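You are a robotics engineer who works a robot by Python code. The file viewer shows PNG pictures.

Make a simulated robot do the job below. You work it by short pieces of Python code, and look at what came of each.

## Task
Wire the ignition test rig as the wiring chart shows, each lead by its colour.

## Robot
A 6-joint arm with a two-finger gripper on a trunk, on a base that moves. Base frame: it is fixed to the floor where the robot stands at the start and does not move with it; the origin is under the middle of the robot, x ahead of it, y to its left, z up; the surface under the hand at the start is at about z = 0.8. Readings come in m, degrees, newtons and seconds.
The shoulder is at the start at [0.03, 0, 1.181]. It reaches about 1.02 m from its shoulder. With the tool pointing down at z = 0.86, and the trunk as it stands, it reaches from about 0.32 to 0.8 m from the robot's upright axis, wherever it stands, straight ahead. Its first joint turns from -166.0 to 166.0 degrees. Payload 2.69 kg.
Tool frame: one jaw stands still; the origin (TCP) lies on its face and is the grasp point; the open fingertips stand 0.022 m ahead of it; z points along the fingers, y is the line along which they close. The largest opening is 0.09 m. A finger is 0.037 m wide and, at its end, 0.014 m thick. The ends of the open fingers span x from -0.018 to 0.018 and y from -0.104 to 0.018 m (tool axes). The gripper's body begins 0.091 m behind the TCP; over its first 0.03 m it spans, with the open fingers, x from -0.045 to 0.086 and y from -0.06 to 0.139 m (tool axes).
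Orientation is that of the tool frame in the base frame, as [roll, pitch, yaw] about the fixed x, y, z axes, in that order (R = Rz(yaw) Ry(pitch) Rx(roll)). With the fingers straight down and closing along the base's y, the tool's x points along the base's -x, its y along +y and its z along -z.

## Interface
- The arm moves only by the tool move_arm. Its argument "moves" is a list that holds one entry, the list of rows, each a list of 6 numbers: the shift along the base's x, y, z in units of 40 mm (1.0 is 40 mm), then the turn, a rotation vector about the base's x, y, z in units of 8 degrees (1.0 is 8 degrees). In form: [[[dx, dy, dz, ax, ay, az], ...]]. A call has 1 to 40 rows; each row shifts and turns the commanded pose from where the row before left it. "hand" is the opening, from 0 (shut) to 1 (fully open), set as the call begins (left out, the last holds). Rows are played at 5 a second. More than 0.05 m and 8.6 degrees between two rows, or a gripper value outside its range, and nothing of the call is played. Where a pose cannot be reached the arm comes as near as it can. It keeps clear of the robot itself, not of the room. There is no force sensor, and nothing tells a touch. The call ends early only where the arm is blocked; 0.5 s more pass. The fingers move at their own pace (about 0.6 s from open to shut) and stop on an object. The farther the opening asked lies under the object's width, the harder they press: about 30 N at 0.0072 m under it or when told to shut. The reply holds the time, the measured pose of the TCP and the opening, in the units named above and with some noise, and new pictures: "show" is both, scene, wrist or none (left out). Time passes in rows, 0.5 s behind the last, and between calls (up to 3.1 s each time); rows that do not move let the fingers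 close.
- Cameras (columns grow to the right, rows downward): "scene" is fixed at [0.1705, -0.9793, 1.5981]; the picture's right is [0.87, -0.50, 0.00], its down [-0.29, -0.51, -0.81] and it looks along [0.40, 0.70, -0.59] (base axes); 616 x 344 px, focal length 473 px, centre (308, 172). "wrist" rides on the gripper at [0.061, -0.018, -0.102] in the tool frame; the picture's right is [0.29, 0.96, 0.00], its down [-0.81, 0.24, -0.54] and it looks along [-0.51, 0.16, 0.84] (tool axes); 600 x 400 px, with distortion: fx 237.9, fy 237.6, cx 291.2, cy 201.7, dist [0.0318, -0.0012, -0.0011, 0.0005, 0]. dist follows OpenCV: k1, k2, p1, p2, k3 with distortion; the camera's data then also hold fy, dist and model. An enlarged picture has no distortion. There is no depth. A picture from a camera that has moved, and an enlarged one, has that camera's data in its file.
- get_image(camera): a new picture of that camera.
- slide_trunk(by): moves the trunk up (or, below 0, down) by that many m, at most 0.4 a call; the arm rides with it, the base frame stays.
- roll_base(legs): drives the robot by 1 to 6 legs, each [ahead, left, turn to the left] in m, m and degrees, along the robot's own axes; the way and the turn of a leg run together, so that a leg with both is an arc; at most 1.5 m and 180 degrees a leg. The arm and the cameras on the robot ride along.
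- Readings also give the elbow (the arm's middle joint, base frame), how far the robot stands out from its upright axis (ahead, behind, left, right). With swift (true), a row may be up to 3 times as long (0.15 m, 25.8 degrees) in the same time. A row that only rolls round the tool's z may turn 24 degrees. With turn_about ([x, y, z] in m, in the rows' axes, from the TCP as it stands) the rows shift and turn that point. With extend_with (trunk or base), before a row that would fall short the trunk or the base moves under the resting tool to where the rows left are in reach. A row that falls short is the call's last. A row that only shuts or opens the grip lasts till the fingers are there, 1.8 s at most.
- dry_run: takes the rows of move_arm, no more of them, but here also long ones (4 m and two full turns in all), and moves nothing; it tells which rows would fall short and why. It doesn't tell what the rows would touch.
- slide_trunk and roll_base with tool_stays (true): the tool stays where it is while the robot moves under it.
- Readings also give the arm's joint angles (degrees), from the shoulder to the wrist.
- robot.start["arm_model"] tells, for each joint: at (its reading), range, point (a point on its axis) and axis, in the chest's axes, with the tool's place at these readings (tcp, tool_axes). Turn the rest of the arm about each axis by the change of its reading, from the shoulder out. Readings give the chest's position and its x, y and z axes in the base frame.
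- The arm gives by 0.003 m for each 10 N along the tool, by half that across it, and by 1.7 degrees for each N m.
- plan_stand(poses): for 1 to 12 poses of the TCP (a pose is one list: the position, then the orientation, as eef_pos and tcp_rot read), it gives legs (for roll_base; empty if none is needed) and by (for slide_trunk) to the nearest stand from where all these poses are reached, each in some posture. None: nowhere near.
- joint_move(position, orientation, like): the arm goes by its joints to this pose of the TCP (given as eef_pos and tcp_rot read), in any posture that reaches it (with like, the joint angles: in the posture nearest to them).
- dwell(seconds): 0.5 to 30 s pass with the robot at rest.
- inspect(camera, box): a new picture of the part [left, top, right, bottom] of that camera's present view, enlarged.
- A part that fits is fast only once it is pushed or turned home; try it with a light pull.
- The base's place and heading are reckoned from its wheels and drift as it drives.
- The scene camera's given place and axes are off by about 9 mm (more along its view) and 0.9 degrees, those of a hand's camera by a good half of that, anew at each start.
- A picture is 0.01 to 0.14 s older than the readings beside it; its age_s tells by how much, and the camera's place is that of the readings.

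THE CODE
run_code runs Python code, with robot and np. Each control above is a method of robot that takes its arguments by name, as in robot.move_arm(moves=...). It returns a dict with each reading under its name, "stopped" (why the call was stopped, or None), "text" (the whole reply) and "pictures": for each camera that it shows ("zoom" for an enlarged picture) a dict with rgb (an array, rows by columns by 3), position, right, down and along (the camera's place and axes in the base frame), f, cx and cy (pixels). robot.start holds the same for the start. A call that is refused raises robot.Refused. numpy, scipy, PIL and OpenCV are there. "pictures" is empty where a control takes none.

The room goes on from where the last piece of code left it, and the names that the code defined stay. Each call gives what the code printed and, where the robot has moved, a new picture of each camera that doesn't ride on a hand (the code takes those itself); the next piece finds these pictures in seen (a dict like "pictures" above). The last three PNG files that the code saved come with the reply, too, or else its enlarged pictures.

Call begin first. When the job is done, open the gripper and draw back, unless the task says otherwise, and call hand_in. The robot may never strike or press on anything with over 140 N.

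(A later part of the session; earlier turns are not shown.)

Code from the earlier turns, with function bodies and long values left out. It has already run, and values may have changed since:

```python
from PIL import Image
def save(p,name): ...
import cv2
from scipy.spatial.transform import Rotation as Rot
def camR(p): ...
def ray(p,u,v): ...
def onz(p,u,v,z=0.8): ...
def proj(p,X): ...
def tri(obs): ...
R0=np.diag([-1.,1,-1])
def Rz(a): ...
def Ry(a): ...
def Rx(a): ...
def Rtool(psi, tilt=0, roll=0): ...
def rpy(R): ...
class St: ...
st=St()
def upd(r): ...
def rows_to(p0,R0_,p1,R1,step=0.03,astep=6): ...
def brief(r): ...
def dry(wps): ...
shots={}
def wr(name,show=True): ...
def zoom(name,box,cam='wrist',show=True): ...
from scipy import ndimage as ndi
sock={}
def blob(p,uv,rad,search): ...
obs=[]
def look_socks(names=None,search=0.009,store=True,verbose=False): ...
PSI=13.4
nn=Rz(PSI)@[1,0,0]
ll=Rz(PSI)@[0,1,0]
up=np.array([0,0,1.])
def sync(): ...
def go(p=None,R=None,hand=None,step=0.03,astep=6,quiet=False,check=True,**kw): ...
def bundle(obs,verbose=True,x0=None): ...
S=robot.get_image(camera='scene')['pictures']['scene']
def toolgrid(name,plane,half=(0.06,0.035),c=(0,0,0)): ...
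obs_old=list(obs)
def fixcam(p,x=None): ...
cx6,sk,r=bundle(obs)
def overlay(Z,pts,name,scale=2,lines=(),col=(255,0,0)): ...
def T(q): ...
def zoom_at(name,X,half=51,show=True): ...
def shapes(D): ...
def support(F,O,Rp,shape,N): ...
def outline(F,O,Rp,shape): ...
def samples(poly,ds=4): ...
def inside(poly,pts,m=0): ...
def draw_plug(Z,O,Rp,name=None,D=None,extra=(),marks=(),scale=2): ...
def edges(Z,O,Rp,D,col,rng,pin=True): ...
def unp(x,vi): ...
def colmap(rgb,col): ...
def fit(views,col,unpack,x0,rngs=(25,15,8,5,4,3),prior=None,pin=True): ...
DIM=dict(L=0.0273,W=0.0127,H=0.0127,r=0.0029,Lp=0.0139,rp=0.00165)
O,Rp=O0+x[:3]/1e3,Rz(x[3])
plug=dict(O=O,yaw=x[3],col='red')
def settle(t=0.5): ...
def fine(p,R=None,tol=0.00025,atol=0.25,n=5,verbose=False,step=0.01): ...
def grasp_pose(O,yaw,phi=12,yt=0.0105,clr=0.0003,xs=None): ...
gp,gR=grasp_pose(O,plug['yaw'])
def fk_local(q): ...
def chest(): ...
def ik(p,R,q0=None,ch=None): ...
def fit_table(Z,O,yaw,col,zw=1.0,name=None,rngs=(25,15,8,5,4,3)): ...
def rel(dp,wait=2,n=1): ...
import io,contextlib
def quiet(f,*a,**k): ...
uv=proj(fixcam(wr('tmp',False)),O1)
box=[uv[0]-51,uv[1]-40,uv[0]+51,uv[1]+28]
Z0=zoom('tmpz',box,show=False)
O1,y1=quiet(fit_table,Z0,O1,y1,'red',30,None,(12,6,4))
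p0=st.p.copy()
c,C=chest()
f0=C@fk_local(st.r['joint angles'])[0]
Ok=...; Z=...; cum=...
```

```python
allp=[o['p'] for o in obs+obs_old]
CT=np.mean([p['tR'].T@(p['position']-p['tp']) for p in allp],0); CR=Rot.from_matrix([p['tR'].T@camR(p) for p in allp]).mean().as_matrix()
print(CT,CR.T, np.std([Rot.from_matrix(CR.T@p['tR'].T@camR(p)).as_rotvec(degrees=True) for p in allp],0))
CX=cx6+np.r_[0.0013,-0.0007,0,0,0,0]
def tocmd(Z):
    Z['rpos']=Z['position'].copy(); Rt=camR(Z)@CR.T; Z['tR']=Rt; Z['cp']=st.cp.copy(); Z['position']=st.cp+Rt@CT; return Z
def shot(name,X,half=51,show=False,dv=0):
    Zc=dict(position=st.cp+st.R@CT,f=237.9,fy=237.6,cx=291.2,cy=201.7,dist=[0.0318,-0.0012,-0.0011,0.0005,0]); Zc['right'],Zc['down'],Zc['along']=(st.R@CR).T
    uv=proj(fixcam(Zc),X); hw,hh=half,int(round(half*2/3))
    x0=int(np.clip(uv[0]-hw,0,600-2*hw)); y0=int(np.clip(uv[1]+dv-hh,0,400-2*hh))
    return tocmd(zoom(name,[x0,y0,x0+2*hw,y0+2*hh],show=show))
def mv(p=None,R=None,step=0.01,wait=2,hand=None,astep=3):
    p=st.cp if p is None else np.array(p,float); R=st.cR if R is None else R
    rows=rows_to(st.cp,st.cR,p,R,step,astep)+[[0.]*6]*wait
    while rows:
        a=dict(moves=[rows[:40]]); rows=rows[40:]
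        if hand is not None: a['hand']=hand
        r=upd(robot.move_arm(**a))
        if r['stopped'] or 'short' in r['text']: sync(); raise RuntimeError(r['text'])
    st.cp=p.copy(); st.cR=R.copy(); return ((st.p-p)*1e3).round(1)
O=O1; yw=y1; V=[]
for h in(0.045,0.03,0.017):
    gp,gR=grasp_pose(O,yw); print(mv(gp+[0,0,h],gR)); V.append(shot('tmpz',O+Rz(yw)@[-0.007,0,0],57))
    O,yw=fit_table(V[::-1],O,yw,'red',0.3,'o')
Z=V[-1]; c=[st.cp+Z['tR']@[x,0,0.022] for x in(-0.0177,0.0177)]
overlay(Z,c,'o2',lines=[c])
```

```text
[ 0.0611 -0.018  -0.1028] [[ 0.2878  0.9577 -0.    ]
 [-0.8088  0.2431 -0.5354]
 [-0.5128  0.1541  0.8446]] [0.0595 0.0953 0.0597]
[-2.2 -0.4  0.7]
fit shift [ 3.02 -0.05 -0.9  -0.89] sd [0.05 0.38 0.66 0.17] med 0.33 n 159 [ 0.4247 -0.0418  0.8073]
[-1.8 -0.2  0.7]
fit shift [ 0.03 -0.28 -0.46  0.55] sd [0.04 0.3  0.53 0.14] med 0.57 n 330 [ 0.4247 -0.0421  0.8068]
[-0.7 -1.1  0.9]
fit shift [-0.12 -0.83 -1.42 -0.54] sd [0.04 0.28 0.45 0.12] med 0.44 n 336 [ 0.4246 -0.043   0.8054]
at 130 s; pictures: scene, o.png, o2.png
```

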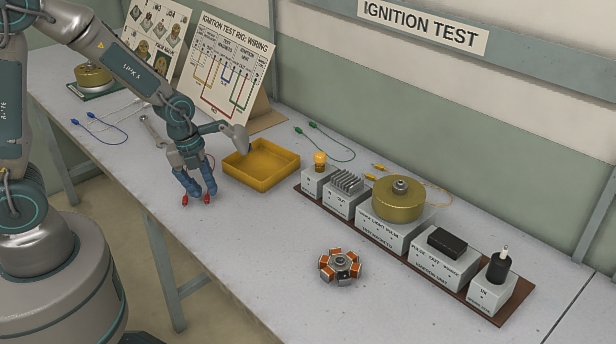

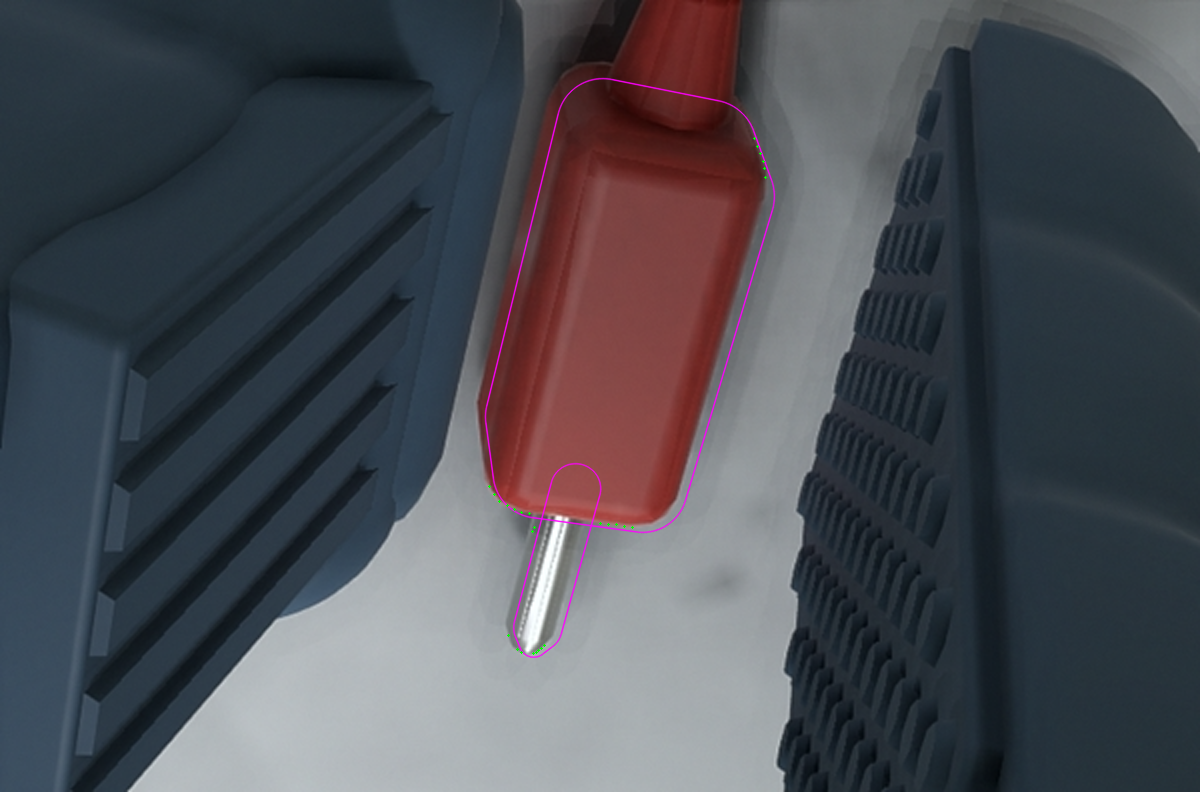

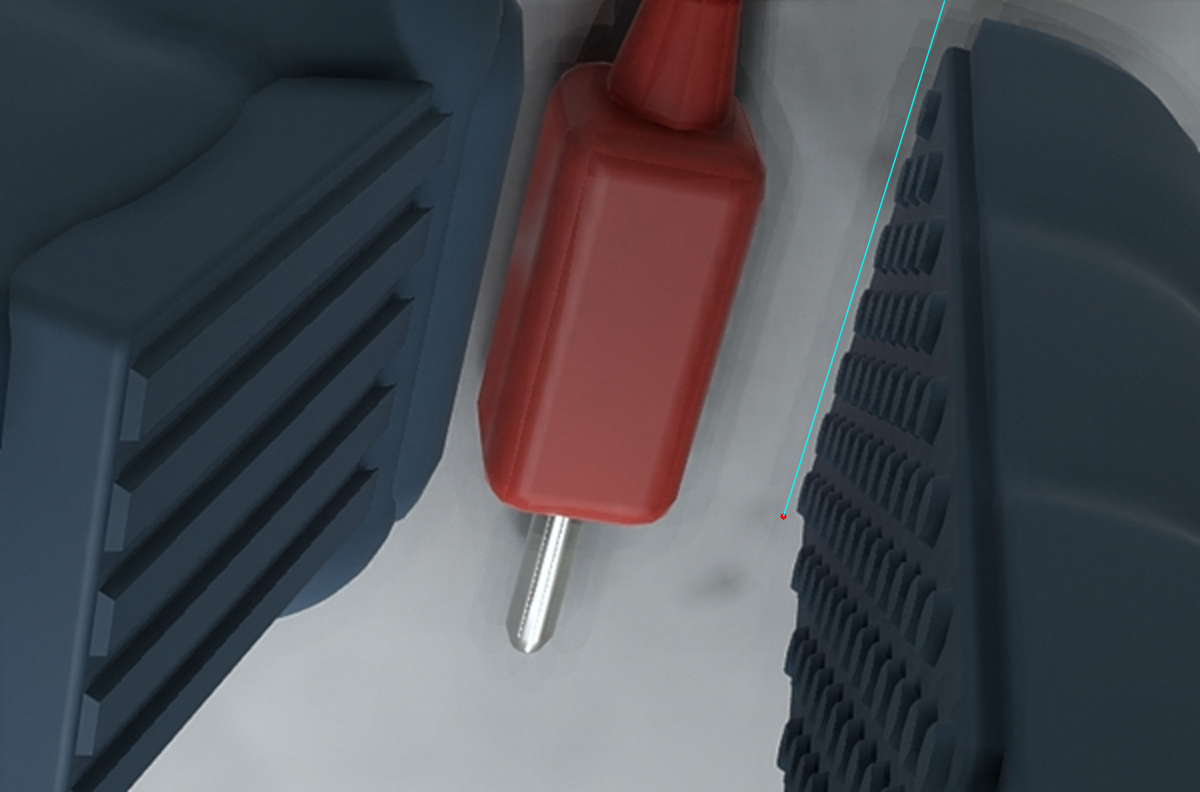

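```python
for name,cxx in(('cx6',cx6),('CX',CX)):
    F=fixcam(Z,cxx); print(name,[((proj(F,st.cp+Z['tR']@q)+.5)*2).round() for q in([0.0177,0.0015,0.022],[0.016,0,0.022],[-0.016,0,0.022])])
CX=cx6+np.r_[0.0004,0,0,0,0,0]
def fit_table(Vs,O,yaw,col,zw=1.0,name=None,rngs=(25,15,8,5,4,3),verbose=True):
    Vs=Vs if isinstance(Vs,list) else [Vs]; n=len(Vs)
    unp=lambda x,vi:(O+(x[:3]+(x[4+3*vi:7+3*vi]))/1e3,Rz(yaw+x[3]),DIM)
    w=np.r_[0.1,0.1,zw,0.1,np.ones(3*n)*2.5]
    x,E,s=fit(Vs,col,unp,np.zeros(4+3*n),rngs=rngs,prior=lambda x:x*w)
    O2,R2,_=unp(x,0)
    if name: draw_plug(Vs[0],O2,R2,name,None,np.concatenate([e[1] for e in E[0]]))
    if verbose: print('fit shift',x.round(2),'sdz',np.sqrt(np.diag(s.cov))[2].round(2),'med',np.median(abs(s.fun)).round(2),'n',len(s.fun),O2)
    return O2,yaw+x[3]
O,yw=fit_table(V[::-1],O,yw,'red',0.1)
for Zk in V: fit_table(Zk,O,yw,'red',0.1)
# hold height at the triangulated value and step down
O,yw=fit_table(V[-1],O+ (0.8080-O[2])*(O-fixcam(V[-1])['position'])/(O-fixcam(V[-1])['position'])[2],yw,'red',30)
gp,gR=grasp_pose(O,yw); print(gp)
for h in(0.006,0.003,0.002,0.001,0,-0.001,-0.002):
    e=mv(gp+[0,0,h],gR); Z=shot('tmpz',O+Rz(yw)@[-0.007,0,0],57)
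    O2,_=fit_table(Z,O,yw,'red',30,'o',verbose=False); dd=Rz(yw).T@(O2-O)*1e3
    print(h,e,'cam',((Z['rpos']-Z['position'])*1e3).round(1),'apparent',dd.round(2),st.r['tcp_rot'],st.w)
```

```text
cx6 [array([998., -16.]), array([963.,   5.]), array([811., 483.])]
CX [array([975.,  -4.]), array([940.,  17.]), array([790., 494.])]
fit shift [-1.05  0.72  1.77  0.58 -0.3   0.32 -0.25  0.09 -0.15  0.03  0.22 -0.17  0.22] sdz 0.43 med 0.35 n 515 [ 0.4233 -0.0419  0.8069]
fit shift [ 0.5  -0.22  0.94 -0.13  0.   -0.    0.  ] sdz 0.85 med 0.31 n 159 [ 0.4238 -0.0421  0.8079]
fit shift [ 0.42 -0.47  0.31  0.14  0.   -0.    0.  ] sdz 0.73 med 0.54 n 172 [ 0.4237 -0.0424  0.8073]
fit shift [ 0.   -0.09 -0.15  0.01  0.   -0.   -0.  ] sdz 0.66 med 0.31 n 184 [ 0.4233 -0.042   0.8068]
fit shift [ 0.05 -0.18 -0.    0.27  0.   -0.   -0.28] sdz 0.03 med 0.58 n 190 [ 0.4233 -0.0414  0.8077]
[ 0.4386 -0.0213  0.8232]
0.006 [-0.3 -0.8  0.4] cam [-1.5  0.3 -1.1] apparent [ 0.62  0.04 -0.55] [168.1, -0.1, 66.1] 0.0208
0.003 [-0.9 -0.9  0.8] cam [-2.2  0.3  0.2] apparent [ 0.81  0.39 -0.51] [168.1, -0.1, 66.1] 0.0208
0.002 [-1.1 -0.3 -0.5] cam [-2.6 -0.2  0.2] apparent [ 0.24 -0.3  -0.44] [168.2, -0.1, 66.1] 0.0208
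0.001 [-1.7 -0.4 -0.1] cam [-1.6 -0.3 -0.3] apparent [ 0.71 -0.06 -0.41] [168.2, -0.1, 66.1] 0.0208
0 [-1.7 -0.4  1. ] cam [-1.6 -0.4  0.8] apparent [ 0.03 -0.23 -0.64] [168.1, -0.1, 66.1] 0.0208
-0.001 [ 0.2 -1.   1.2] cam [-2.3 -0.3  0.2] apparent [ 0.07 -0.25 -0.56] [168.1, -0.1, 66.1] 0.0208
-0.002 [-0.1 -0.2  0.1] cam [-0.2 -0.3 -0.5] apparent [ 0.69 -0.46 -0.6 ] [168.1, -0.1, 66.1] 0.0208
at 135 s; pictures: scene, o.png
```

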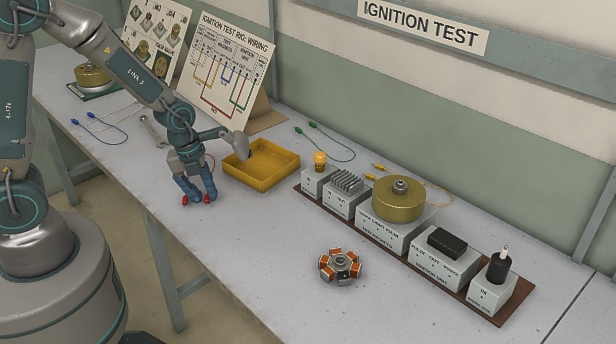

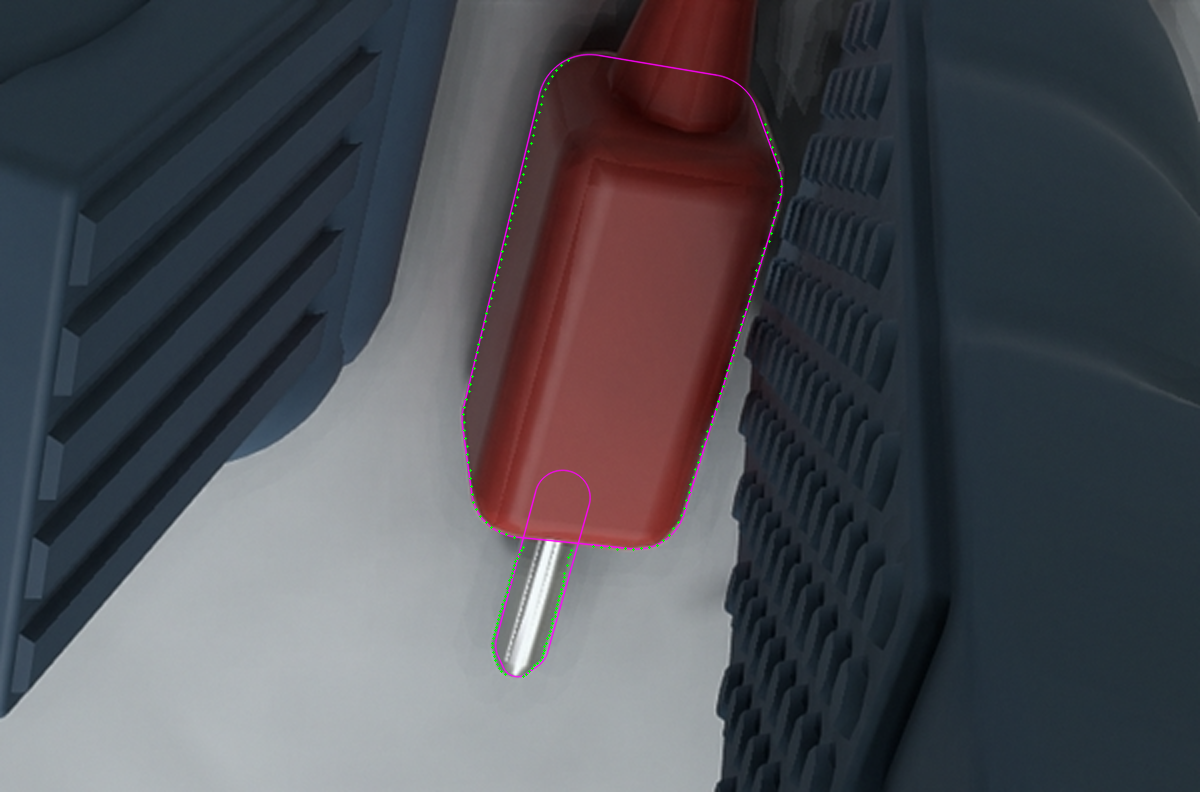

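```python
for h in(-0.003,-0.004,-0.005,-0.006):
    e=mv(gp+[0,0,h],gR); Z=shot('tmpz',O+Rz(yw)@[-0.007,0,0],57)
    O2,_=fit_table(Z,O,yw,'red',30,'o',verbose=False); dd=Rz(yw).T@(O2-O)*1e3
    print(h,e,'cam',((Z['rpos']-Z['position'])*1e3).round(1),'apparent',dd.round(2),st.r['tcp_rot'],st.w)
    if dd[0]<-0.5: break
fit_table(Z,O,yw,'red',0.1,'o')
uv=proj(S,O); zoom('s3',[uv[0]-52,uv[1]-35,uv[0]+52,uv[1]+23],cam='scene')
```

```text
-0.003 [-0.  -0.2  0.9] cam [-0.1 -0.3  0.3] apparent [-0.12 -0.81 -0.45] [168.2, 0.0, 66.0] 0.0208
-0.004 [-0.  -0.2  1.9] cam [-0.1 -0.2  1.3] apparent [-0.75 -1.06 -0.58] [168.0, 0.0, 66.1] 0.0208
fit shift [-0.76 -1.42 -3.73 -0.23 -0.   -0.   -0.01] sdz 0.6 med 0.38 n 201 [ 0.4226 -0.0428  0.804 ]
at 137 s; pictures: scene, o.png, s3.png
```

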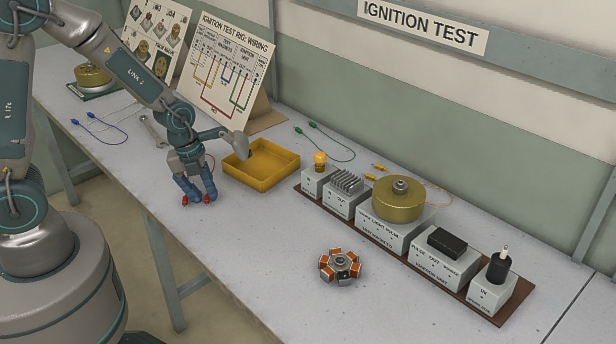

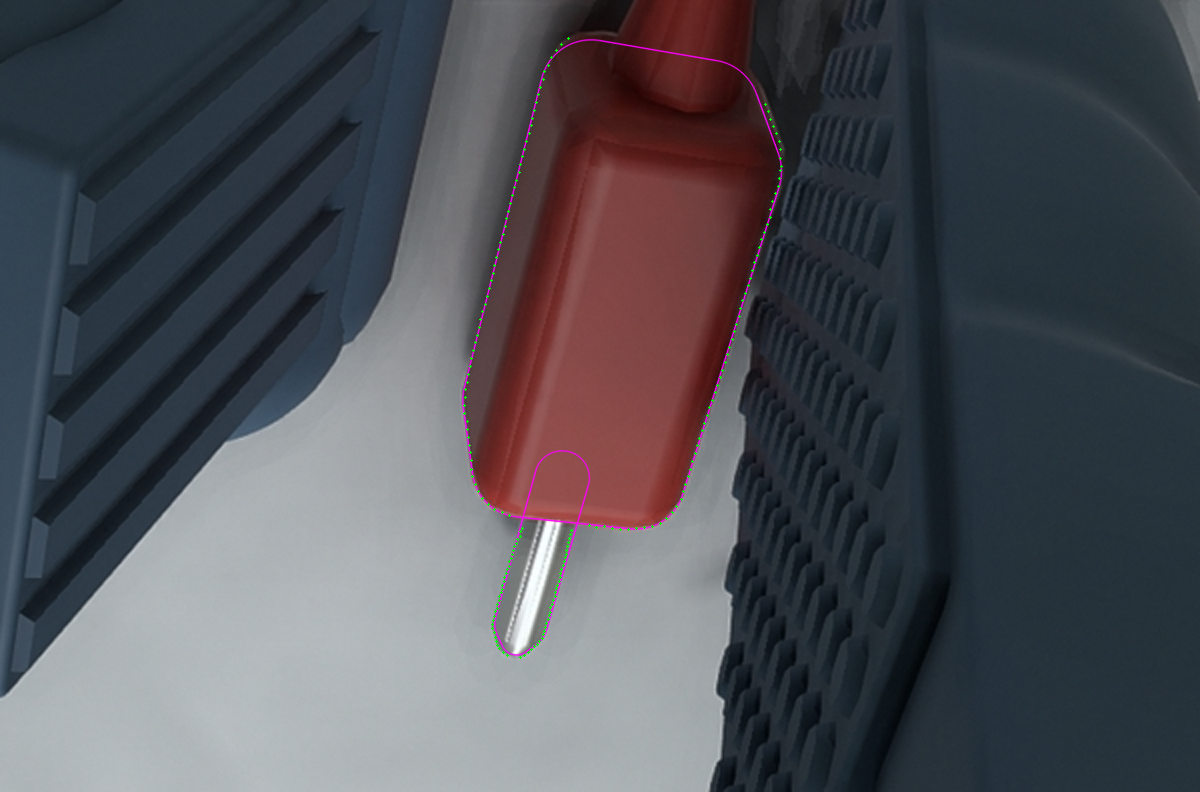

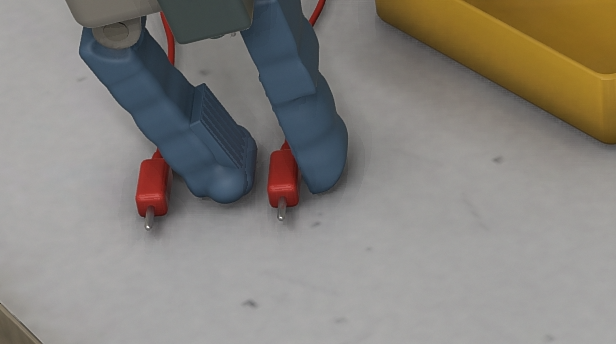

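```python
mv(gp+[0,0,-0.002],gR)
Zb=shot('tmpz',O+Rz(yw)@[-0.007,0,0],57); O,yw=fit_table(Zb,O,yw,'red',0.1)
def toTool(Z,O,Rp): return Z['tR'].T@(O-Z['cp']), Z['tR'].T@Rp
print('before, tool frame',toTool(Zb,O,Rz(yw))[0]*1e3)
mv(hand=0.0,wait=8); print(st.w)
Z=shot('h1',O+Rz(yw)@[-0.007,0,0],57,show=True)
uv=proj(S,O); zoom('s3',[uv[0]-52,uv[1]-35,uv[0]+52,uv[1]+23],cam='scene')
mv(st.cp+[0,0,0.02],step=0.005); print(st.w)
Z2=shot('h2',O+[0,0,0.02]+Rz(yw)@[-0.007,0,0],57,show=True)
```

```text
fit shift [-0.54 -0.88 -1.58 -0.18 -0.   -0.   -0.  ] sdz 0.57 med 0.45 n 203 [ 0.4228 -0.0423  0.8061]
before, tool frame [-25.5623  -8.9228  13.544 ]
0.0116
0.0116
at 141 s; pictures: scene, h1.png, s3.png, h2.png
```

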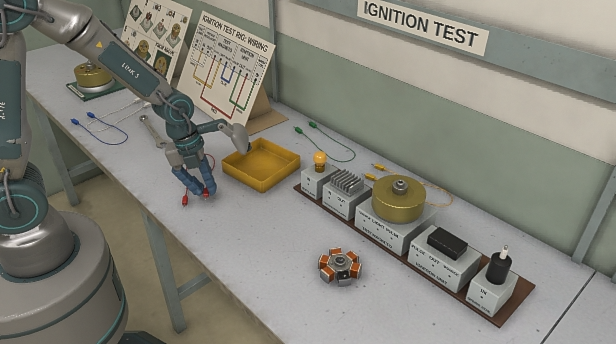

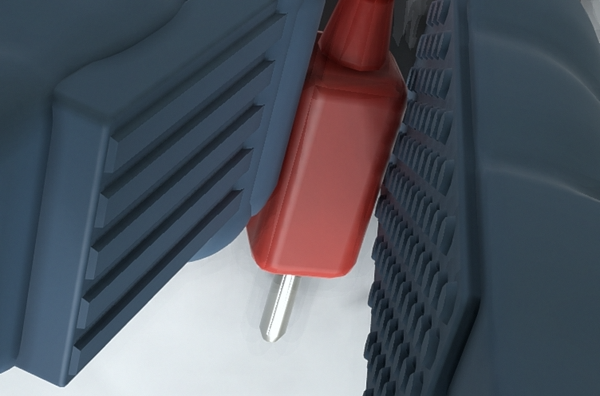

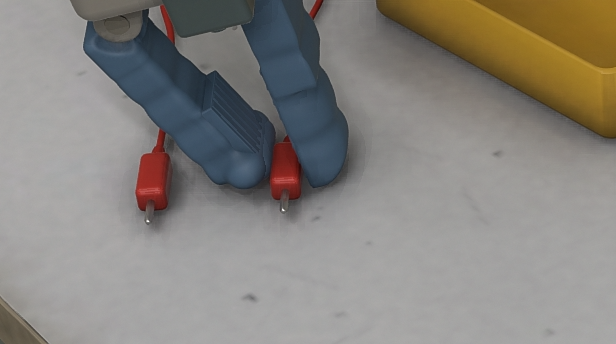

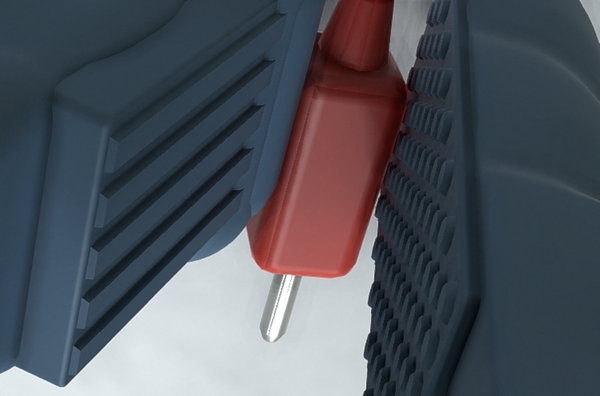

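```python
_edges=edges
def fingermask(Z):
    g=np.asarray(Z['rgb']).astype(float); R_,G_,B_=g[...,0]+1,g[...,1]+1,g[...,2]+1
    return (B_/R_>1.2)&(B_/R_<2.3)&(G_/R_>1.08)&(B_/G_>1.08)&(B_/G_<1.55)
def edges(Z,O,Rp,D,col,rng,pin=True):
    out=_edges(Z,O,Rp,D,col,rng,pin); m=fingermask(Z); res=[]
    for k,P,N in out:
        if len(P):
            f=np.zeros(len(P))
            for dd in(3,5,7):
                Q=P+dd*N; f+=m[np.clip(Q[:,1].round().astype(int),0,m.shape[0]-1),np.clip(Q[:,0].round().astype(int),0,m.shape[1]-1)]
            bad=(f>=1)&((N[:,0]<0)|(k==1))
            P,N=P[~bad],N[~bad]
        res.append((k,P,N))
    return res
RT0=R0.T@Rx(-12)   # plug axes in the tool frame for a 12 degree roll
def fit_hand(Z,col,Ot=None,Rt=None,name=None,sd=(3,1.0,0.7,8,2,3),rngs=(20,10,6,5,4,3),verbose=True):
    Ot=np.array([-0.025,-0.0068,0.0135]) if Ot is None else Ot; Rt=RT0 if Rt is None else Rt
    def loc(x): return Ot+x[:3]/1e3,Rt@Rot.from_rotvec(x[3:6],degrees=True).as_matrix()
    def unp(x,vi):
        a,B=loc(x); return Z['cp']+Z['tR']@a,Z['tR']@B,DIM
    x,E,s=fit([Z],col,unp,np.zeros(6),rngs=rngs,prior=lambda x:x/np.array(sd))
    a,B=loc(x); O2,R2,_=unp(x,0)
    if name: draw_plug(Z,O2,R2,name,None,np.concatenate([e[1] for e in E[0]]))
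    if verbose: print('in hand O',(a*1e3).round(2),'tip',((a+B[:,0]*DIM['Lp'])*1e3).round(2),'rot',Rot.from_matrix(RT0.T@B).as_rotvec(degrees=True).round(1),'sd',np.sqrt(np.diag(s.cov)).round(2),'med',np.median(abs(s.fun)).round(2),len(s.fun))
    return a,B
def hshot(name='tmpz',show=False): return shot(name,st.cp+st.R@[-0.022,-0.007,0.0135],51,show=show)
Ot,Rt=fit_hand(Z2,'red',name='o')
fit_hand(Z2,'red',sd=(5,5,5,20,10,10))
for i in range(2):
    settle(5); fit_hand(hshot(),'red'); print(st.w)
```

```text
in hand O [-26.12  -7.88  13.26] tip [-40.02  -8.05  13.06] rot [-2.7 -0.6 -0.9] sd [0.45 0.07 0.58 1.23 0.74 0.33] med 0.23 145
in hand O [-25.75  -7.92  12.75] tip [-39.65  -8.07  12.62] rot [-1.8 -0.4 -0.7] sd [0.55 0.1  0.74 1.19 0.89 0.38] med 0.21 143
in hand O [-25.98  -7.86  13.09] tip [-39.88  -8.04  12.95] rot [-0.1 -0.4 -0.8] sd [0.36 0.07 0.47 0.93 0.7  0.28] med 0.22 163
0.0116
in hand O [-26.06  -7.86  13.2 ] tip [-39.96  -8.02  13.04] rot [-0.9 -0.5 -0.8] sd [0.4  0.07 0.54 1.1  0.65 0.29] med 0.22 163
0.0116
at 151 s; pictures: scene, o.png
```

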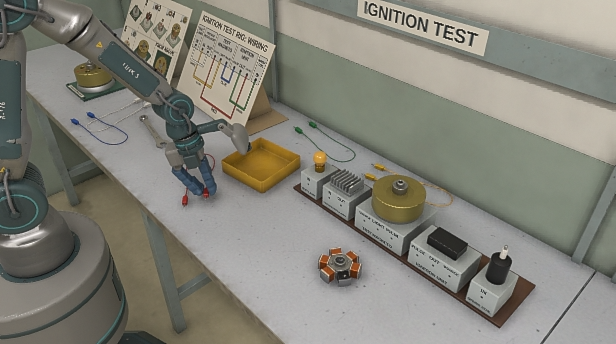

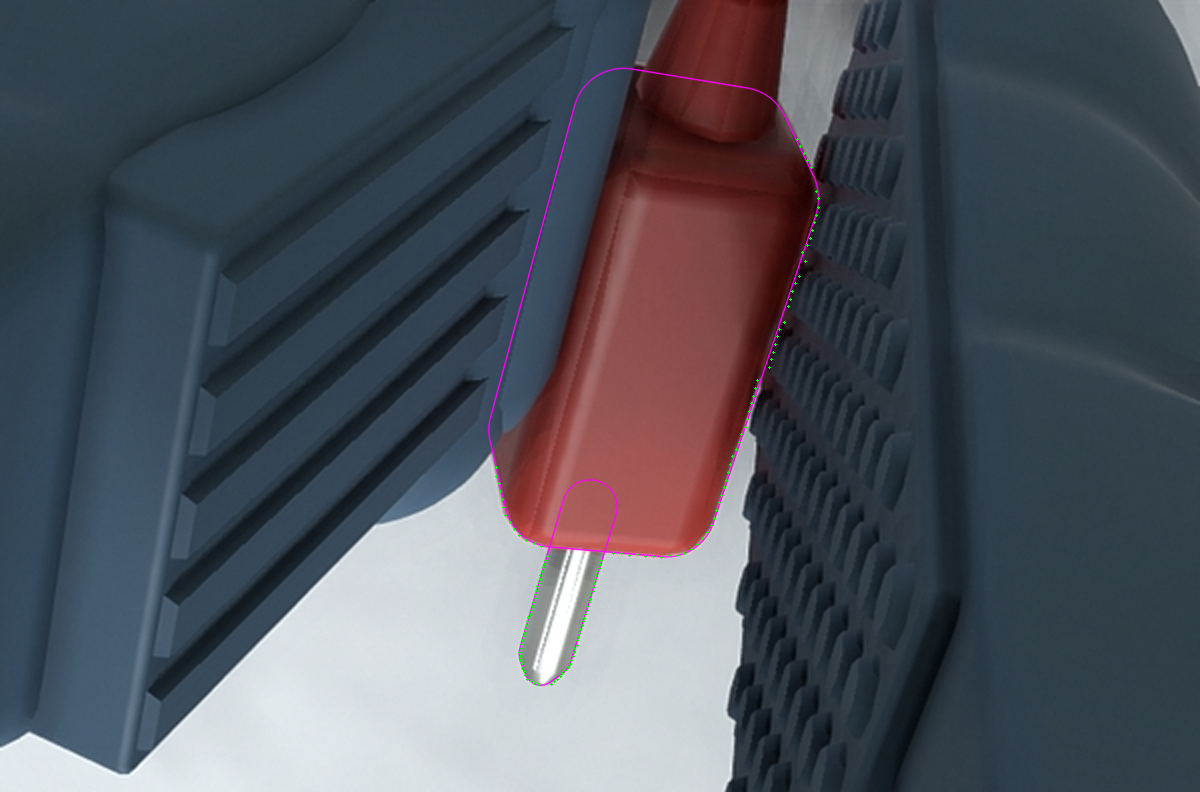

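```python
Ot,Rt=fit_hand(hshot(),'red')
go(st.cp+[0,0,0.07],step=0.02,quiet=True)
go([0.47,-0.14,0.94],Rtool(-70,0,0),step=0.02,quiet=True)
go([0.52,-0.24,0.93],Rtool(PSI,0,0),step=0.02)
fit_hand(hshot(),'red'); wr('w')
```

```text
in hand O [-26.05  -7.86  13.19] tip [-39.95  -8.02  13.03] rot [-1.  -0.5 -0.8] sd [0.4  0.06 0.54 1.1  0.66 0.3 ] med 0.21 162
t 158.2 p [0.5188, -0.2405, 0.9319] rot [179.9, -0.1, -166.8] w 0.0116 j [26.2, 23.2, 0.0, 96.1, 0.1, 60.6, -39.4] stop None
   err mm [-1.2 -0.5  1.9] deg [ 0.1  0.1 -0.2]
in hand O [-26.06  -8.01  13.21] tip [-39.95  -8.19  12.9 ] rot [ 0.6 -1.1 -1. ] sd [0.41 0.07 0.56 1.11 0.63 0.29] med 0.17 173
at 158 s; pictures: scene, w.png
```

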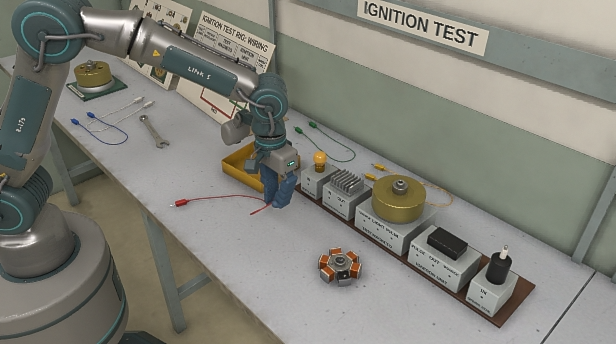

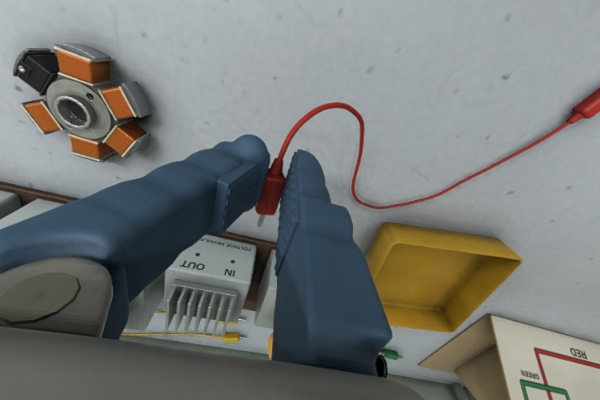

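```python
def base_to(n,l,stays=False,heading=None):
    x,y,h=st.r['robot x, y, heading']; tgt=n*nn+l*ll; dv=Rz(h).T@(tgt-np.array([x,y,0]))
    kw=dict(tool_stays=True) if stays else {}
    r=upd(robot.roll_base(legs=[[float(dv[0]),float(dv[1]),0.0 if heading is None else float(heading-h)]],**kw)); settle(1); sync()
    print(r['stopped'],st.r['robot x, y, heading'],st.p,st.r['tcp_rot'],st.r['joint angles']); 
    if r['stopped'] or 'short' in r['text'] or 'bump' in r['text']: print(r['text'])
def nl(X): return np.array([X@nn,X@ll,X[2]]).round(4)
def NL(n,l,z): return n*nn+l*ll+z*up
base_to(-0.03,-0.40,stays=True)
wr('w'); 
for k in sock: print(k,nl(sock[k]))
```

```text
None [0.0564, -0.3939, -0.0] [ 0.5176 -0.232   0.933 ] [-180.0, -0.2, -166.9] [-20.7, 12.0, 0.0, 112.8, 0.0, 55.1, 7.5]
Lin [ 0.6043 -0.3026  0.8493]
Vin [ 0.6051 -0.3758  0.8478]
Vout [ 0.6045 -0.4152  0.8472]
Msrc [ 0.6022 -0.488   0.8484]
Mlight [ 0.6018 -0.5269  0.8481]
Mpulse [ 0.6033 -0.5683  0.8477]
Ipulse [ 0.6025 -0.6379  0.8463]
Iout [ 0.6022 -0.6777  0.8458]
Isrc [ 0.601  -0.7173  0.8447]
Cin [ 0.6011 -0.7903  0.8423]
at 168 s; pictures: scene, w.png
```

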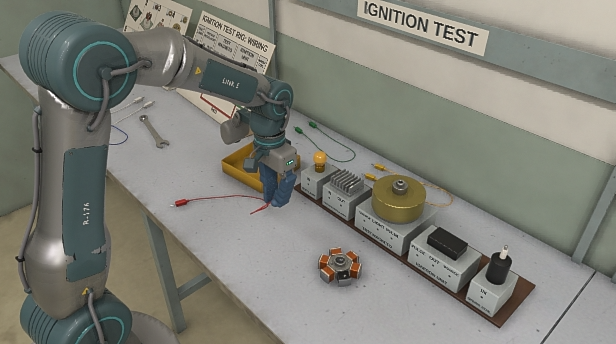

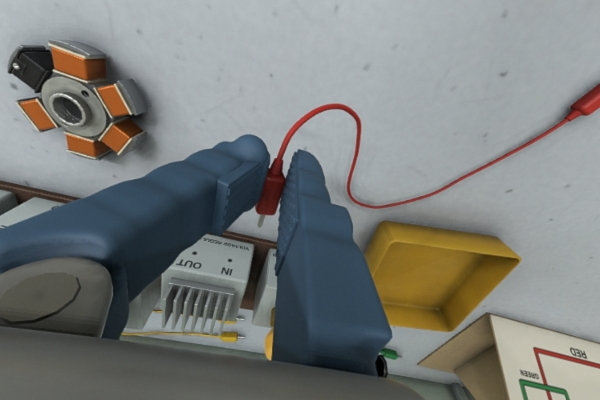

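```python
a2,a3,w=fixcam(shots['a2']),fixcam(shots['a3']),fixcam(shots['w'])
X,e=tri([(a2,292,67),(a3,235,40),(fixcam(shots['a1']),131,21)]); print(nl(X),e)
X,e=tri([(a2,281,106),(a3,235,91),(fixcam(shots['a1']),143,72)]); print(nl(X),e)
def tip_pose(tipX,psi=PSI,roll=0):
    # tool pose that puts the pin tip at tipX with the pin along heading psi
    R=Rtool(psi,0,roll); ax=R@Rt[:,0]; want=Rz(psi)@[1,0,0]; c=np.cross(ax,want)
    R=Rot.from_rotvec(c).as_matrix()@R
    return np.array(tipX)-R@(Ot+Rt[:,0]*DIM['Lp']),R
PSI_S=13.1
p,R=tip_pose(sock['Msrc']-0.03*nn+0.04*up,PSI_S)
go(p,R,step=0.02); settle(); wr('w')
Z=shot('i1',sock['Msrc'],75,show=True)
```

```text
[ 0.4838 -0.5287  0.8288] [array([ 0.1802, -0.7176]), array([0.2282, 0.1232]), array([-0.1901,  0.6904])]
[ 0.5313 -0.5295  0.8225] [array([-0.0524, -2.1795]), array([1.1854, 1.1033]), array([-0.46 ,  1.291])]
t 169.9 p [0.6302, -0.3445, 0.9007] rot [179.8, -0.3, -166.4] w 0.0116 j [-5.1, 24.6, 0.0, 99.2, 0.3, 56.3, -8.7] stop None
   err mm [ 1.1 -0.7 -1.2] deg [ 0.3 -0.3 -0.2]
at 170 s; pictures: scene, w.png, i1.png
```

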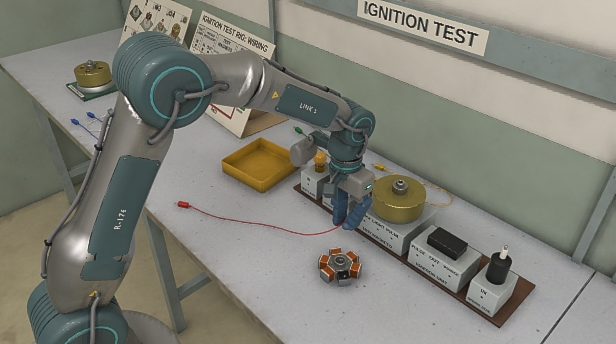

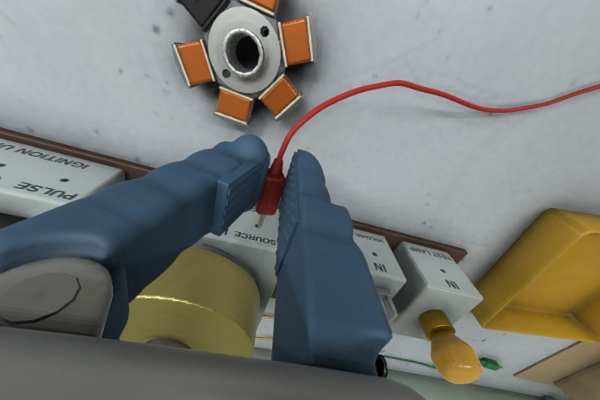

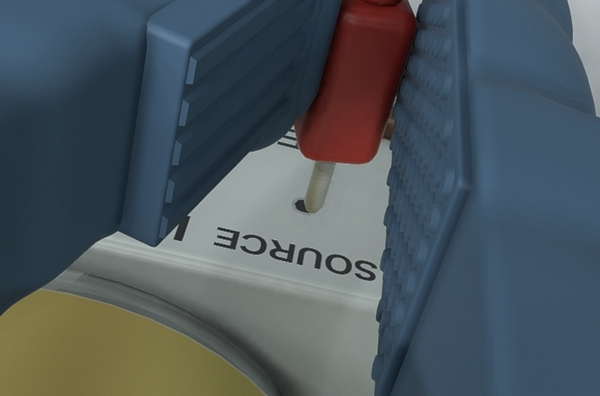

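```python
def onplane(F,uv,X0,nrm):
    o,d=ray(F,*uv); return o+d*((X0-o)@nrm)/(d@nrm)
def find_sock(X,search=0.012,name=None):
    Z=shot('tmpz',X,51); F=fixcam(Z); sc=F['f']/((X-F['position'])@F['along'])
    b=blob(Z,proj(F,X),0.0020*sc,search*sc)
    if name: overlay(Z,[X]+([onz(F,*b[1],X[2])] if b else []),name,scale=1)
    return Z,(None if b is None else b[1])
X=sock['Msrc'].copy(); X[2]=0.8478
X=onz(fixcam(Z),301,205,0.8478); print(nl(X))
TV=[]
for dn,dl,dz in[(-0.045,0,0.02),(-0.03,0.0,0.008),(-0.015,0,0.0)]:
    p,R=tip_pose(X+dn*nn+dl*ll+dz*up,PSI_S); e=mv(p,R)
    Z,uv=find_sock(X,name='o'); F=fixcam(Z)
    print(e,((Z['rpos']-Z['position'])*1e3).round(1),uv,None if uv is None else nl(onz(F,*uv,X[2])))
    if uv is not None: TV.append((F,*uv))
Xt,e=tri(TV); print(nl(Xt),e)
Ot,Rt=fit_hand(hshot(),'red',name='o2')
```

```text
[ 0.6041 -0.4872  0.8478]
[ 0.2 -2.  -1.1] [-0.8 -2.2 -1.2] [314.8413 197.4642] [ 0.6033 -0.4853  0.8478]
[-0.8 -1.3 -2.1] [-0.  -1.9 -2.2] [315.6133 203.2006] [ 0.6039 -0.4853  0.8478]
[-0.2 -1.5 -1.9] [-0.7 -1.9 -2.2] [309.9044 207.8773] [ 0.6049 -0.4861  0.8478]
[ 0.6268 -0.4835  0.8243] [array([-1.314 , -0.3157]), array([-1.6884, -0.8182]), array([3.3971, 0.9589])]
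in hand O [-26.18  -7.88  13.43] tip [-40.07  -7.93  13.07] rot [-1.6 -1.4 -0.5] sd [0.49 0.09 0.59 1.54 1.21 0.44] med 0.44 82
at 174 s; pictures: scene, o.png, o2.png
```

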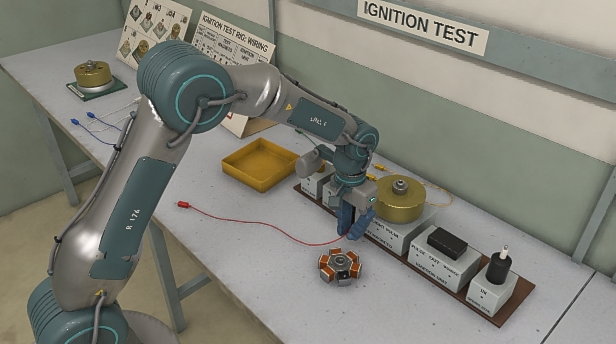

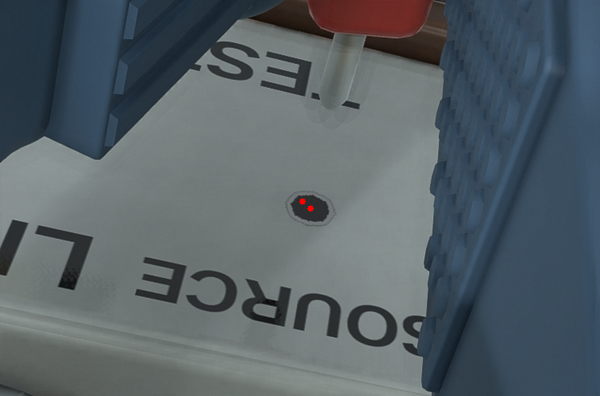

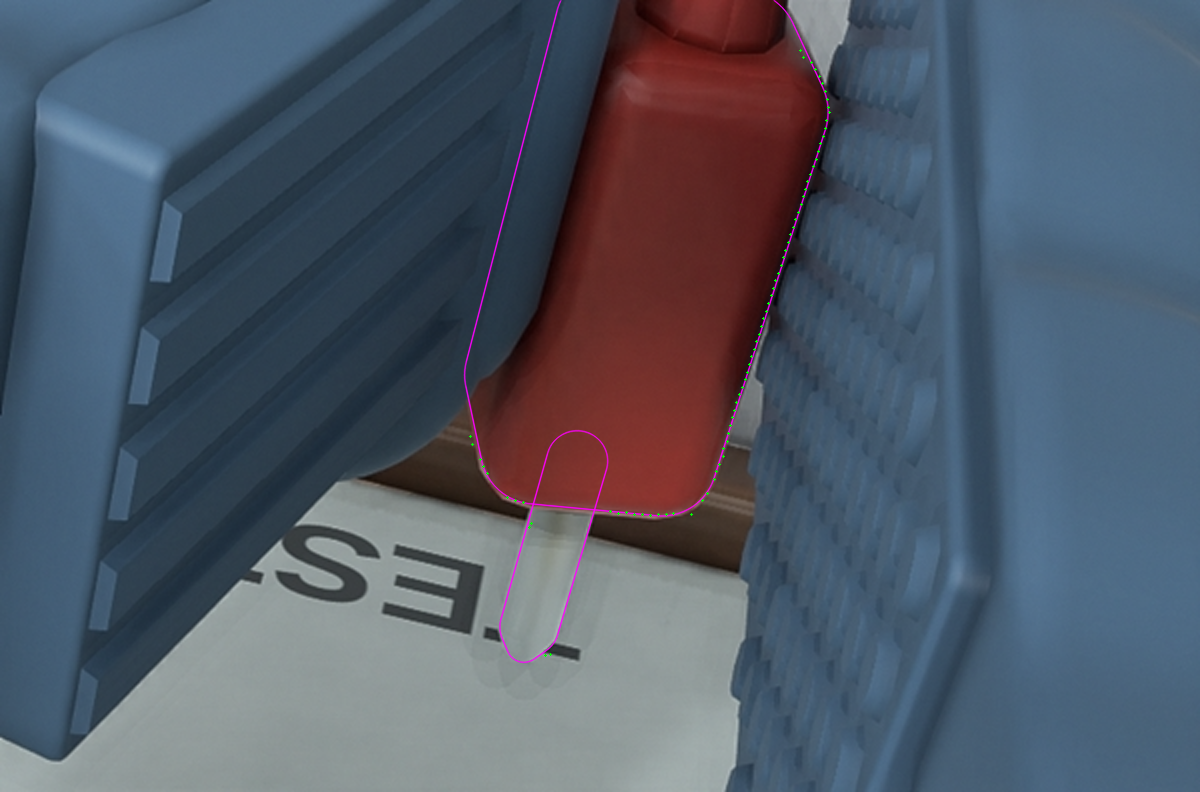

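```python
def plug_world(Z): return Z['cp']+Z['tR']@Ot, Z['tR']@Rt
RES=0.0001; GL=np.arange(-0.022,0.02201,RES); GZ=np.arange(0.020,-0.02601,-RES)
def rect(Z,X,held=True):
    F=fixcam(Z); ns,ls=Rz(PSI_S)[:,0],Rz(PSI_S)[:,1]
    Pw=X+(-GL[None,:,None])*ls+GZ[:,None,None]*up
    c=(Pw-F['position'])@camR(F); u=(c[...,0]/c[...,2]*F['f']+F['cx']).astype(np.float32); v=(c[...,1]/c[...,2]*F['f']+F['cy']).astype(np.float32)
    g=np.asarray(Z['rgb']).astype(np.float32); gr=g.mean(2)
    sm=ndi.gaussian_filter(g,(1,1,0)); sat=(sm.max(2)-sm.min(2))/(sm.max(2)+15)
    m=(sat<0.16)
    m=ndi.binary_erosion(m,iterations=5).astype(np.uint8)
    if held:
        O_,R_=plug_world(Z); k=np.zeros_like(m)
        for s_ in shapes(DIM): cv2.fillConvexPoly(k,outline(F,O_,R_,s_).astype(np.int32),1)
        m[ndi.binary_dilation(k,iterations=6)]=0
    bg=ndi.grey_closing(ndi.gaussian_filter(gr,1),size=(41,41)); dk=np.clip(1-gr/np.maximum(bg,1)-0.15,0,0.4).astype(np.float32)
    return cv2.remap(dk,u,v,cv2.INTER_LINEAR),cv2.remap(m.astype(np.float32),u,v,cv2.INTER_LINEAR)>0.99,cv2.remap(g,u,v,cv2.INTER_LINEAR).astype(np.uint8)
from scipy.signal import fftconvolve
def face_shift(ref,cur,maxs=60):
    a,ma,_=ref; b,mb,_=cur; ma=ma.astype(float); mb=mb.astype(float); a=a*ma; b=b*mb
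    cc=lambda x,y: fftconvolve(y,x[::-1,::-1],mode='full')
    n=np.maximum(cc(ma,mb),1); sa=cc(a,mb); sb=cc(ma,b)
    ncc=(cc(a,b)-sa*sb/n)/np.sqrt(np.maximum((cc(a*a,mb)-sa*sa/n)*(cc(ma,b*b)-sb*sb/n),1e-6))
    h,w=a.shape; sub=ncc[h-1-maxs:h+maxs,w-1-maxs:w+maxs]; i,j=np.unravel_index(sub.argmax(),sub.shape)
    return np.array([-(j-maxs)*RES,-(i-maxs)*RES]),sub.max()   # (left, up) shift
def track(X,ref,name=None):
    Z=shot('tmpz',X,51); cur=rect(Z,X); sh,q=face_shift(ref,cur); F=fixcam(Z); ns,ls=Rz(PSI_S)[:,0],Rz(PSI_S)[:,1]
    Xa=X+sh[0]*ls+sh[1]*up; O_,R_=plug_world(Z)
    if name: draw_plug(Z,O_,R_,name,marks=[Xa,O_+R_[:,0]*DIM['Lp']])
    return Z,sh,q
X=onz(F,*uv,0.8497); print(nl(X)); ref=rect(Z,X)
Image.fromarray(np.hstack([ref[2],np.dstack([(ref[0]*600*ref[1]+ref[1]*10).astype(np.uint8)]*3)])).save('o0.png')
ns,ls=Rz(PSI_S)[:,0],Rz(PSI_S)[:,1]
for g in(-0.010,-0.006,-0.004):
    p,R=tip_pose(X+g*ns,PSI_S); e=mv(p,R); Z,sh,q=track(X,ref,'o')
    print(g,e,((Z['rpos']-Z['position'])*1e3).round(1),'shift',sh*1e3,round(q,2))
```

```text
[ 0.6032 -0.4862  0.8497]
-0.01 [ 0.3 -1.4 -2.9] [-0.8 -2.3 -2.7] shift [0.6 0.4] 0.98
-0.006 [-0.2 -1.6 -2.8] [-0.3 -1.9 -2.2] shift [0.5 0.3] 0.99
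-0.004 [-1.4 -3.4 -2. ] [-0.5 -3.7 -2.4] shift [1.1 1.1] 0.98
at 176 s; pictures: scene, o0.png, o.png
```

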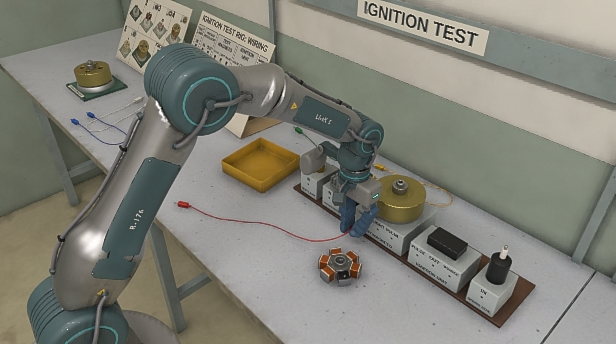

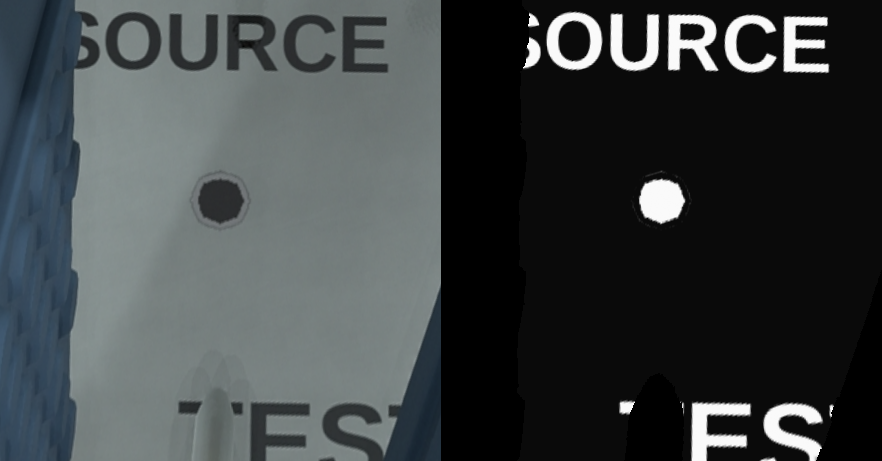

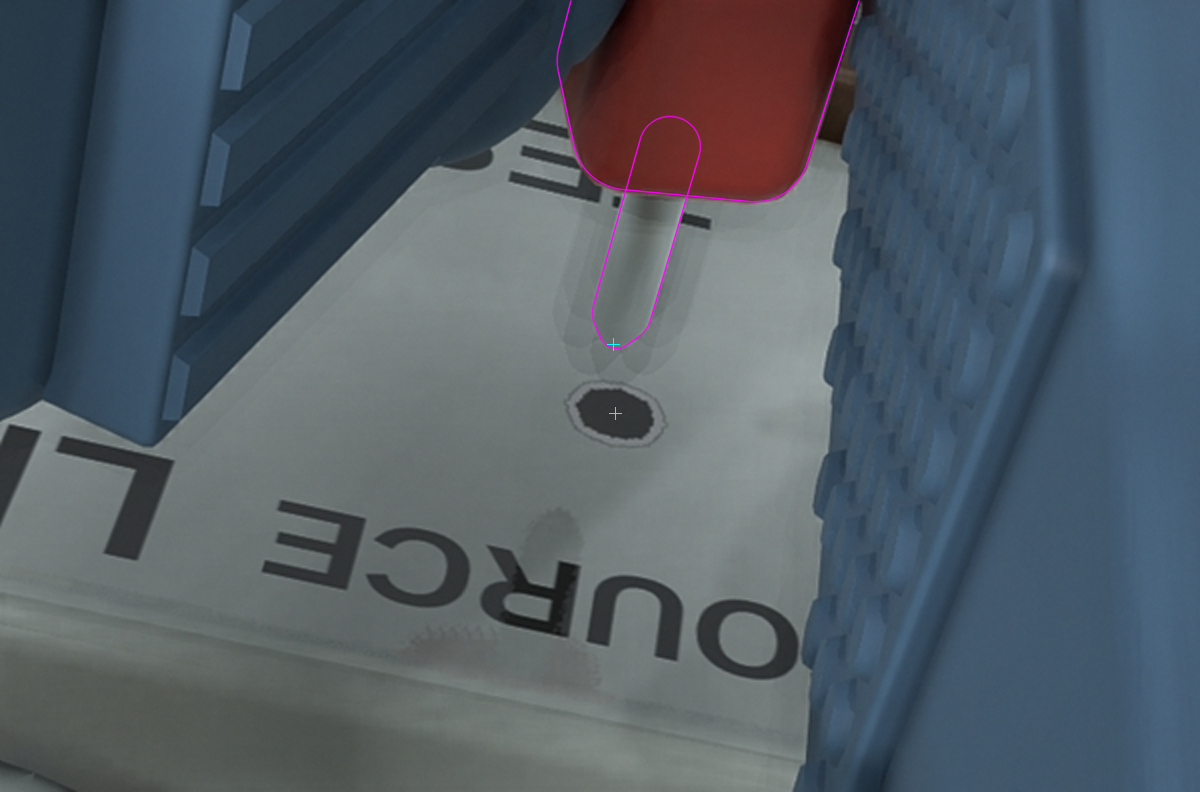

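```python
Xc=X+0.001*ls   # aim point in commanded frame
def sheet(ims,name,cols=3):
    h,w=ims[0].shape[:2]; rows=(len(ims)+cols-1)//cols; a=np.zeros((rows*h,cols*w,3),np.uint8)
    for i,m in enumerate(ims): a[(i//cols)*h:(i//cols+1)*h,(i%cols)*w:(i%cols+1)*w]=m
    Image.fromarray(a).save(name+'.png')
def crop_tip(Z,txt='',hw=100,hh=90):
    O_,R_=plug_world(Z); uv=proj(fixcam(Z),O_+R_[:,0]*DIM['Lp'])
    a=cv2.getRectSubPix(np.array(Z['rgb']),(2*hw,2*hh),(float(uv[0]),float(uv[1]-10))); a=cv2.resize(a,None,fx=2,fy=2,interpolation=cv2.INTER_CUBIC)
    cv2.putText(a,txt,(5,18),cv2.FONT_HERSHEY_SIMPLEX,0.55,(255,255,0),1,cv2.LINE_AA); return a
ims=[]
for g in(-0.003,-0.002,-0.001,0,0.001,0.002):
    p,R=tip_pose(Xc+g*ns,PSI_S); e=mv(p,R); Z,sh,q=track(X,ref)
    print(g,e,((Z['rpos']-Z['position'])*1e3).round(1),'shift',sh*1e3,round(q,2),st.r['tcp_rot']); ims.append(crop_tip(Z,str(g)))
sheet(ims,'o')
```

```text
-0.003 [ 0.4 -1.8 -2.7] [-0.3 -2.8 -2.6] shift [1.3 0.8] 0.99 [179.9, -1.3, -167.0]
-0.002 [ 1.5 -2.9 -1.9] [-0.9 -3.1 -2. ] shift [ 1.3 -0.1] 0.99 [179.9, -1.3, -167.0]
-0.001 [ 0.4 -1.7 -1.9] [-0.3 -2.  -3.7] shift [1.4 0.4] 0.99 [179.9, -1.3, -167.0]
0 [-0.7 -1.6 -2.4] [-0.2 -1.4 -2.6] shift [0.9 0.1] 0.98 [179.9, -1.3, -167.0]
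0.001 [ 0.4 -2.1 -1.9] [ 0.1 -2.5 -2.8] shift [ 0.7 -0.2] 0.98 [179.9, -1.3, -167.0]
0.002 [ 0.8 -1.7 -3.3] [ 0.5 -1.9 -3.1] shift [1.2 0.4] 0.97 [179.9, -1.3, -167.0]
at 181 s; pictures: scene, o.png
```

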